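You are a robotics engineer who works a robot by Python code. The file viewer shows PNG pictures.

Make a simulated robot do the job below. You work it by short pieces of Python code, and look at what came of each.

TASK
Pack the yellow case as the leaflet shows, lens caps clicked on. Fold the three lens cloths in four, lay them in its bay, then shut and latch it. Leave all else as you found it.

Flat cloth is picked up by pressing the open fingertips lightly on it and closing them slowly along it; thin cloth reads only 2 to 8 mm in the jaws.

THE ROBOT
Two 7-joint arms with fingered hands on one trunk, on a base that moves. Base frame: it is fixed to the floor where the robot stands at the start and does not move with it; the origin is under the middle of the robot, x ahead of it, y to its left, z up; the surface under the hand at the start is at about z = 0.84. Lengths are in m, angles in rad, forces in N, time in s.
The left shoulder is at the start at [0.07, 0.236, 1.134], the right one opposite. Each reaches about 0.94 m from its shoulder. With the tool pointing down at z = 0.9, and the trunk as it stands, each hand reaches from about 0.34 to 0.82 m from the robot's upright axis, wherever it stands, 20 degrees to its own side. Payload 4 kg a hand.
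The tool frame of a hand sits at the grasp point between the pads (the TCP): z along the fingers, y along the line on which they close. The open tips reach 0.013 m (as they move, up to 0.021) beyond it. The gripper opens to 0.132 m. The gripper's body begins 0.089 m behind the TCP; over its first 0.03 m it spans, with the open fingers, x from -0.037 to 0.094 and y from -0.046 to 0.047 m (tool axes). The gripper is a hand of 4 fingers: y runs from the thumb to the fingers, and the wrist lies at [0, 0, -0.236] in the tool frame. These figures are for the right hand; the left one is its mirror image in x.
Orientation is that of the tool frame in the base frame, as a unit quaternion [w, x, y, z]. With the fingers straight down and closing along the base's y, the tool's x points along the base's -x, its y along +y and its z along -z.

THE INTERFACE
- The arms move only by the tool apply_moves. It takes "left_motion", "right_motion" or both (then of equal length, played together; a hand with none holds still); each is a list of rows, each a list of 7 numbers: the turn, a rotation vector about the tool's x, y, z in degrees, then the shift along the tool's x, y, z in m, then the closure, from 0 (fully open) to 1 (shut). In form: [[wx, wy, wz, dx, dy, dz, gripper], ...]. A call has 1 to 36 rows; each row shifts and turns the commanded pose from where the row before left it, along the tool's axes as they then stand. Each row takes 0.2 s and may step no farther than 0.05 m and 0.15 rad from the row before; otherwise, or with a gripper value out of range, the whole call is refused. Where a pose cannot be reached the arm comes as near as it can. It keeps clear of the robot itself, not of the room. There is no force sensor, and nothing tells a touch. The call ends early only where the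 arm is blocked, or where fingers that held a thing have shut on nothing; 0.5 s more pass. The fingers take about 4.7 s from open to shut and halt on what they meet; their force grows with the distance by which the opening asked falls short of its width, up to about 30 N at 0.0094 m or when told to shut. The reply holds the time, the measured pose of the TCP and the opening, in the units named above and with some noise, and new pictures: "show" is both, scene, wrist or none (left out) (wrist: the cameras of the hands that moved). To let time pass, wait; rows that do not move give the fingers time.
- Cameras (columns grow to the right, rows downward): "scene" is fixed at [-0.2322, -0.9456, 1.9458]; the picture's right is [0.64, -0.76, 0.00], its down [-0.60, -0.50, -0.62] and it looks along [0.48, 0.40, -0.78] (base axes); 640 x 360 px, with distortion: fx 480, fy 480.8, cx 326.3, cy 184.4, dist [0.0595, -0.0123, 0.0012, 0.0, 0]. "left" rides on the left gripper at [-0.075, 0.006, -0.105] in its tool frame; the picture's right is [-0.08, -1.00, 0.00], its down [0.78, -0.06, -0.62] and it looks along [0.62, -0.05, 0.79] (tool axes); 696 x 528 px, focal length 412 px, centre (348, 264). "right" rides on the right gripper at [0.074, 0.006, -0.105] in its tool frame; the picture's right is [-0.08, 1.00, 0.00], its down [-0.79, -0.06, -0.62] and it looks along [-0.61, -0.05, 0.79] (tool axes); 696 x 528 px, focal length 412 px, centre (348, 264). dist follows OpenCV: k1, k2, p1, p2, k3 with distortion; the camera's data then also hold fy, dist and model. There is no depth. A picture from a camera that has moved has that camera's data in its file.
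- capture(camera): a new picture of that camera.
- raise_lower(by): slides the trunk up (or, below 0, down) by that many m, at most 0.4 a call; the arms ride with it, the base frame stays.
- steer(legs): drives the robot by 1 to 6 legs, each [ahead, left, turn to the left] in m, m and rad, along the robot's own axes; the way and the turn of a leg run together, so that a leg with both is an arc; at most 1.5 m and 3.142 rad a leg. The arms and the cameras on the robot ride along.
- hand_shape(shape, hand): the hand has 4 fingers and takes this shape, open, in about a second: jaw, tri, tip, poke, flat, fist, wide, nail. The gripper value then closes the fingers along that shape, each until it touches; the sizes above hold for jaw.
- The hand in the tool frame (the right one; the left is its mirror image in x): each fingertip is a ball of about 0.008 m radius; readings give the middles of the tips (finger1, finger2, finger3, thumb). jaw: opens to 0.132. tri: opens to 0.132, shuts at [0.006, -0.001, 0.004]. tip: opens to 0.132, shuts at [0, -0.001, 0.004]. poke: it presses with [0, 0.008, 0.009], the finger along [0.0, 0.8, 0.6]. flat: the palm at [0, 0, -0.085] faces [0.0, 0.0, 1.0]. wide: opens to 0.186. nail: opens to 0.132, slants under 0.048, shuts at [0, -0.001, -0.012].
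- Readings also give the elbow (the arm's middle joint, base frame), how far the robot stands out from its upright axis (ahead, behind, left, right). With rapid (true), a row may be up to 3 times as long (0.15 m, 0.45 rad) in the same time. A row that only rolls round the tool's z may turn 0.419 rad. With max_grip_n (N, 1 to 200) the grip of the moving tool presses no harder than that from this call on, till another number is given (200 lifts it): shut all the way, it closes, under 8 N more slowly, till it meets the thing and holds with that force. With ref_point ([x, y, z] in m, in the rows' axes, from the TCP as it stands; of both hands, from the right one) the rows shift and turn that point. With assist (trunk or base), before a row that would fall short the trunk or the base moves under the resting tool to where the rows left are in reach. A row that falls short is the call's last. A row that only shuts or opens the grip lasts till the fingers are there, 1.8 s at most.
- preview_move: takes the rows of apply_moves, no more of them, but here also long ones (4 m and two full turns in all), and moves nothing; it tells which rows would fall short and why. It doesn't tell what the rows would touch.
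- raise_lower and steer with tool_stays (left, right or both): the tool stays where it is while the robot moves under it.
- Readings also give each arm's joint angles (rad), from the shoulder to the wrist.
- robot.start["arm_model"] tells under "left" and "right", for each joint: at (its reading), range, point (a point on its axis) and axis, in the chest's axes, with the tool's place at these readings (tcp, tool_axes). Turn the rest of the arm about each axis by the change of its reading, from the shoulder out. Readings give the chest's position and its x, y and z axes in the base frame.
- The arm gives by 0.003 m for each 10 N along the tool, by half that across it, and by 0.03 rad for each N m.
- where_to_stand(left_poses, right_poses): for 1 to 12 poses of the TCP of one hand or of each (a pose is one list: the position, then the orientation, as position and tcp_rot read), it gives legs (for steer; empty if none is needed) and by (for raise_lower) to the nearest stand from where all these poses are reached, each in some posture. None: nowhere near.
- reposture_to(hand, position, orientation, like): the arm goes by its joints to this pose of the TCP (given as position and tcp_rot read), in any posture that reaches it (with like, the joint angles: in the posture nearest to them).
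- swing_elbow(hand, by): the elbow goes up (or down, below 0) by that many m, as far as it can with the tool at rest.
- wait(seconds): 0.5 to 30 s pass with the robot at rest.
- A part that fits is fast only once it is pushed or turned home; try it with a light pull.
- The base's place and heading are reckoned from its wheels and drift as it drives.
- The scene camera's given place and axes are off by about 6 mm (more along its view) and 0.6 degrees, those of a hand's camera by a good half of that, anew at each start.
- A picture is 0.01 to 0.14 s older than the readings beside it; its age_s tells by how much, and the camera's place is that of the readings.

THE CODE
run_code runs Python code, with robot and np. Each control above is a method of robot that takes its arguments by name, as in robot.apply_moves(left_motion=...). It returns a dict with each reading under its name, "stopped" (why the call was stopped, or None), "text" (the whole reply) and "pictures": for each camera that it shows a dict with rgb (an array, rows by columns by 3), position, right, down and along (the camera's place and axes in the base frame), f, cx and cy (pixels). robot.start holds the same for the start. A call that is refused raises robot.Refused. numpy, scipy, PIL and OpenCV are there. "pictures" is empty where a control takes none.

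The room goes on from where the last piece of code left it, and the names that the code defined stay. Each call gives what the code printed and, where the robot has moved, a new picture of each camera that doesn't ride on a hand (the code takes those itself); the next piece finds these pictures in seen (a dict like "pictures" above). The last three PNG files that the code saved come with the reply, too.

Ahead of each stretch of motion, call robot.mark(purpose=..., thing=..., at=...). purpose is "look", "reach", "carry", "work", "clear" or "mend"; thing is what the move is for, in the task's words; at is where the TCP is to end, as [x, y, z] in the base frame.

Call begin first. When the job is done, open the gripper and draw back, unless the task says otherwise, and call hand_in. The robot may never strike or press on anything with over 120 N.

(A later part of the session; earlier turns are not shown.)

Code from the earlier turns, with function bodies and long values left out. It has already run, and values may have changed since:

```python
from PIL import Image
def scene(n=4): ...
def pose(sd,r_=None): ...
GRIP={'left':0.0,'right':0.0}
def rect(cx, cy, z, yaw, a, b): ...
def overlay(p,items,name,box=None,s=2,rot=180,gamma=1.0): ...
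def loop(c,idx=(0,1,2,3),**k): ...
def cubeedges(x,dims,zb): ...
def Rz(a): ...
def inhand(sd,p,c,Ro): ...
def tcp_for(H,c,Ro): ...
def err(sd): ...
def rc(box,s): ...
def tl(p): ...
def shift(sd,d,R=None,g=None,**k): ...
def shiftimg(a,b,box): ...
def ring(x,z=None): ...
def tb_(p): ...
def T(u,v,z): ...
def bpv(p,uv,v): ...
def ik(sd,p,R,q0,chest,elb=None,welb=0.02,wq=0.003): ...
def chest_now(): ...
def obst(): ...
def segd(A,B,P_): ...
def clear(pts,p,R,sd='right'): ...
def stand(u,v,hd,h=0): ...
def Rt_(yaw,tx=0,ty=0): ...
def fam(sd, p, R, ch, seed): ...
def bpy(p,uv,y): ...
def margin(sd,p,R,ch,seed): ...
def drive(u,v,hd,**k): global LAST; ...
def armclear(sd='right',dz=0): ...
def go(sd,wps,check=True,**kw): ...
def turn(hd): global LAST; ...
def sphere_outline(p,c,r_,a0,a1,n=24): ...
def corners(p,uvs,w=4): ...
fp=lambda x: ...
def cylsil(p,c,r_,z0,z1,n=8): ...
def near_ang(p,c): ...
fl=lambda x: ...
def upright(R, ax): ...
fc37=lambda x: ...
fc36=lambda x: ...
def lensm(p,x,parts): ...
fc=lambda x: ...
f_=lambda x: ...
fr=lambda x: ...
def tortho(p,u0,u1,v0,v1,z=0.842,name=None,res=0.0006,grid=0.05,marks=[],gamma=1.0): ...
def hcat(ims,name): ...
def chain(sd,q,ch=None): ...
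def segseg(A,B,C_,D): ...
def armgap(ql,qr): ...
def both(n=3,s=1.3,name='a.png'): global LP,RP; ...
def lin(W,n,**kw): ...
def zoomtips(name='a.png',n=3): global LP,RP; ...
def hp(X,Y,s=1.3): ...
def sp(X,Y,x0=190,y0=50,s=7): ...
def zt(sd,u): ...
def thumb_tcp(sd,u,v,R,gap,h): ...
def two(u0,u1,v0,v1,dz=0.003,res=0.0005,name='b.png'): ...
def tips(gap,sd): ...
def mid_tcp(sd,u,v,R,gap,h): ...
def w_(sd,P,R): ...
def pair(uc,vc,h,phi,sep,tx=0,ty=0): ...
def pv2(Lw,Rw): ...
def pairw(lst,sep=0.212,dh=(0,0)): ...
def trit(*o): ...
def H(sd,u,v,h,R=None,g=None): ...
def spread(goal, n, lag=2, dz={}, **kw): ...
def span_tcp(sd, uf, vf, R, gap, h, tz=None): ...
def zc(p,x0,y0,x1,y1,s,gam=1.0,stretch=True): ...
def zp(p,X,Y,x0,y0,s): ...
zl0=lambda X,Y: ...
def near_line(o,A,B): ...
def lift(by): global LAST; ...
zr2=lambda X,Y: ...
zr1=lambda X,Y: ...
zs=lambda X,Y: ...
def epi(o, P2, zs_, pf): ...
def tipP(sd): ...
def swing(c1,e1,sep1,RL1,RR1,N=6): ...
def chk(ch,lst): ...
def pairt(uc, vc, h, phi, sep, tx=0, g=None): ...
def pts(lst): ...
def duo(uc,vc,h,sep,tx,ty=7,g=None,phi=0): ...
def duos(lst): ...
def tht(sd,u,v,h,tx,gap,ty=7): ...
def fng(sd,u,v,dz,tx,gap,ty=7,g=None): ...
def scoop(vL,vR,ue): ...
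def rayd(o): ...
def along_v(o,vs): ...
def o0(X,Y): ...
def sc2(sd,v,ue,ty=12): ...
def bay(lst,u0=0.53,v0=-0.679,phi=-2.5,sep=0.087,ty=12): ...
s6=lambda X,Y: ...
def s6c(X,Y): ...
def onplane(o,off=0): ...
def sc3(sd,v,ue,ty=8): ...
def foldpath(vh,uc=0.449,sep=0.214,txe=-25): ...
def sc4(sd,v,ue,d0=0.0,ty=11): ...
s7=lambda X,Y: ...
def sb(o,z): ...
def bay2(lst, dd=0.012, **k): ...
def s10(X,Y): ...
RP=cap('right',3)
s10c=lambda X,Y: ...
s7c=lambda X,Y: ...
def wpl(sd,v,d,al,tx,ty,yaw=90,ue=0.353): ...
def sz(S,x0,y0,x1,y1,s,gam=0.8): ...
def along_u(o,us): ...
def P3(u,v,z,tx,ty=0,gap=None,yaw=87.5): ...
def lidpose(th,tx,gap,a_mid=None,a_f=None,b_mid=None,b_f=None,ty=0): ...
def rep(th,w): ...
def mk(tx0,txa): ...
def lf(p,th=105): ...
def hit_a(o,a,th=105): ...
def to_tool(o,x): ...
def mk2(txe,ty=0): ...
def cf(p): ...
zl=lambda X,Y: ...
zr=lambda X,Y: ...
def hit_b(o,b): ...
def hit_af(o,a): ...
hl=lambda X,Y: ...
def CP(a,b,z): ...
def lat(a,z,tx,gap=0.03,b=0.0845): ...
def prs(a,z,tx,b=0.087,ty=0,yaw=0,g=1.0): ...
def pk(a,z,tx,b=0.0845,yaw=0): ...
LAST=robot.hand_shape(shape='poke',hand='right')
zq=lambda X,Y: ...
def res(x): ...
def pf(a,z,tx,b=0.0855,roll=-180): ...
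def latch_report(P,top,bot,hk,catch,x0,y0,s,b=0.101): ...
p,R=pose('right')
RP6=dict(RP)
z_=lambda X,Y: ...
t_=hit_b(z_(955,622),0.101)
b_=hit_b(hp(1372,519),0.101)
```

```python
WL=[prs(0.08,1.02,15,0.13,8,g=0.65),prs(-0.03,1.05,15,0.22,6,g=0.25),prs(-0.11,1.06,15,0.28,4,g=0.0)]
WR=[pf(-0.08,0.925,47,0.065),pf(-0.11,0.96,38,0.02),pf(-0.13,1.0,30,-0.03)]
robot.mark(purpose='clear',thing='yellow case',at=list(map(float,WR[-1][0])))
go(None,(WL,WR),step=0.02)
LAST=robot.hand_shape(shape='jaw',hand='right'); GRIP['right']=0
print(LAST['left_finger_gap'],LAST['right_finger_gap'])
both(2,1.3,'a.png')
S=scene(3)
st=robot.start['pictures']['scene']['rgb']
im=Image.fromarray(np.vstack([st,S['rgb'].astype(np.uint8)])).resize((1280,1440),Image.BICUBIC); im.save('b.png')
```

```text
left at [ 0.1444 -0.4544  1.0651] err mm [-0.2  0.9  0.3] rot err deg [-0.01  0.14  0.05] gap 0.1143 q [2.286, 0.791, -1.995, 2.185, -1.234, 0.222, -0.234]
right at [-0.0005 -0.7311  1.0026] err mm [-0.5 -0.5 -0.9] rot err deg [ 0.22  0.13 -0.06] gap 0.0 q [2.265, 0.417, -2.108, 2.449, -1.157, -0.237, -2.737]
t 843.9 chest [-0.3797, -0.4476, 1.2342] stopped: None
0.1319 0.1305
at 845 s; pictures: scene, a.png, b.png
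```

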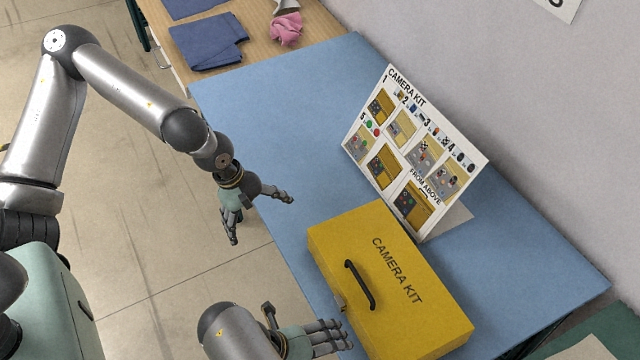

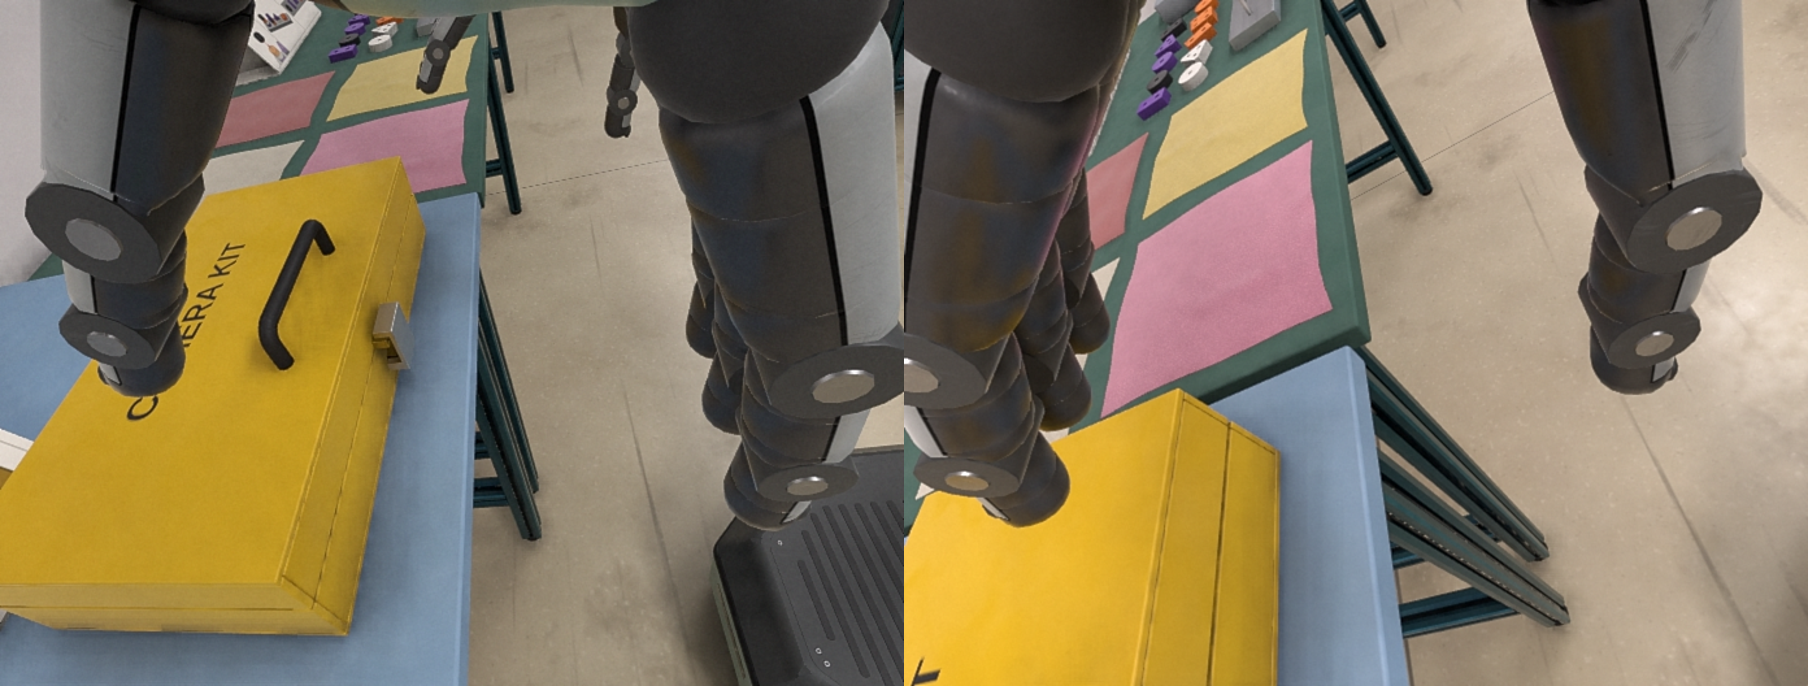

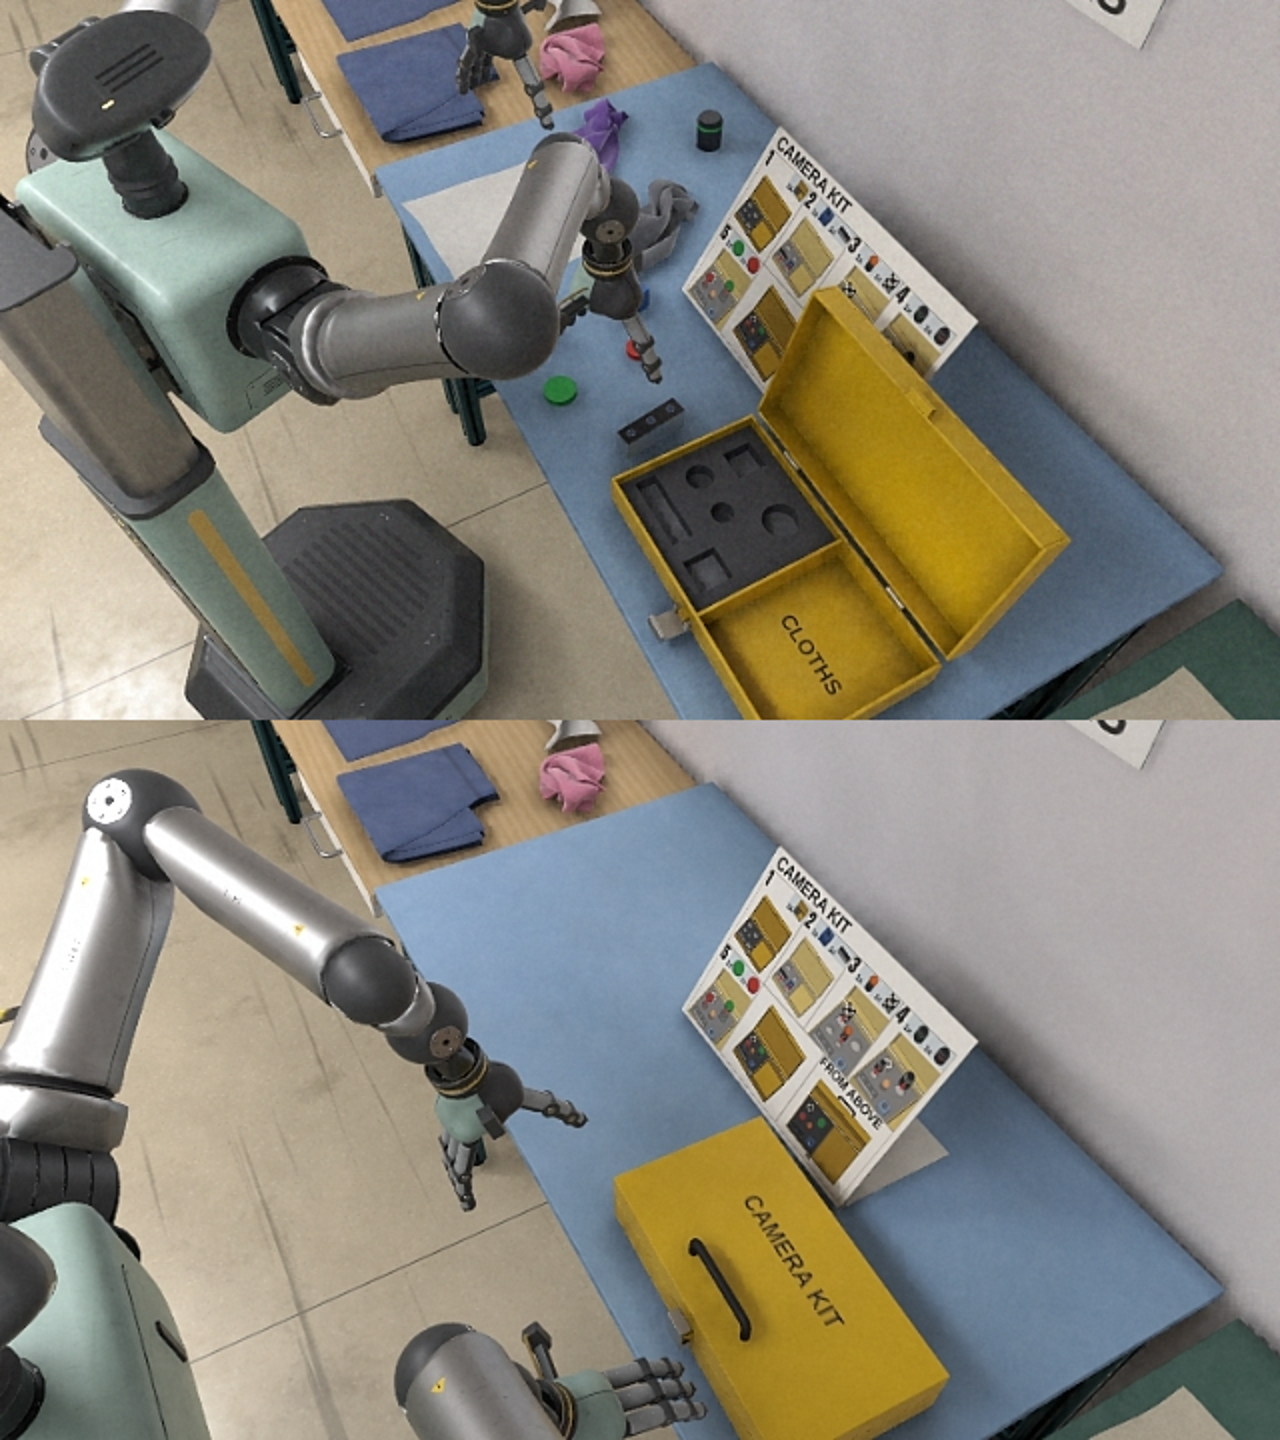

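Request:
hand_in()

```text
Handed in.
```

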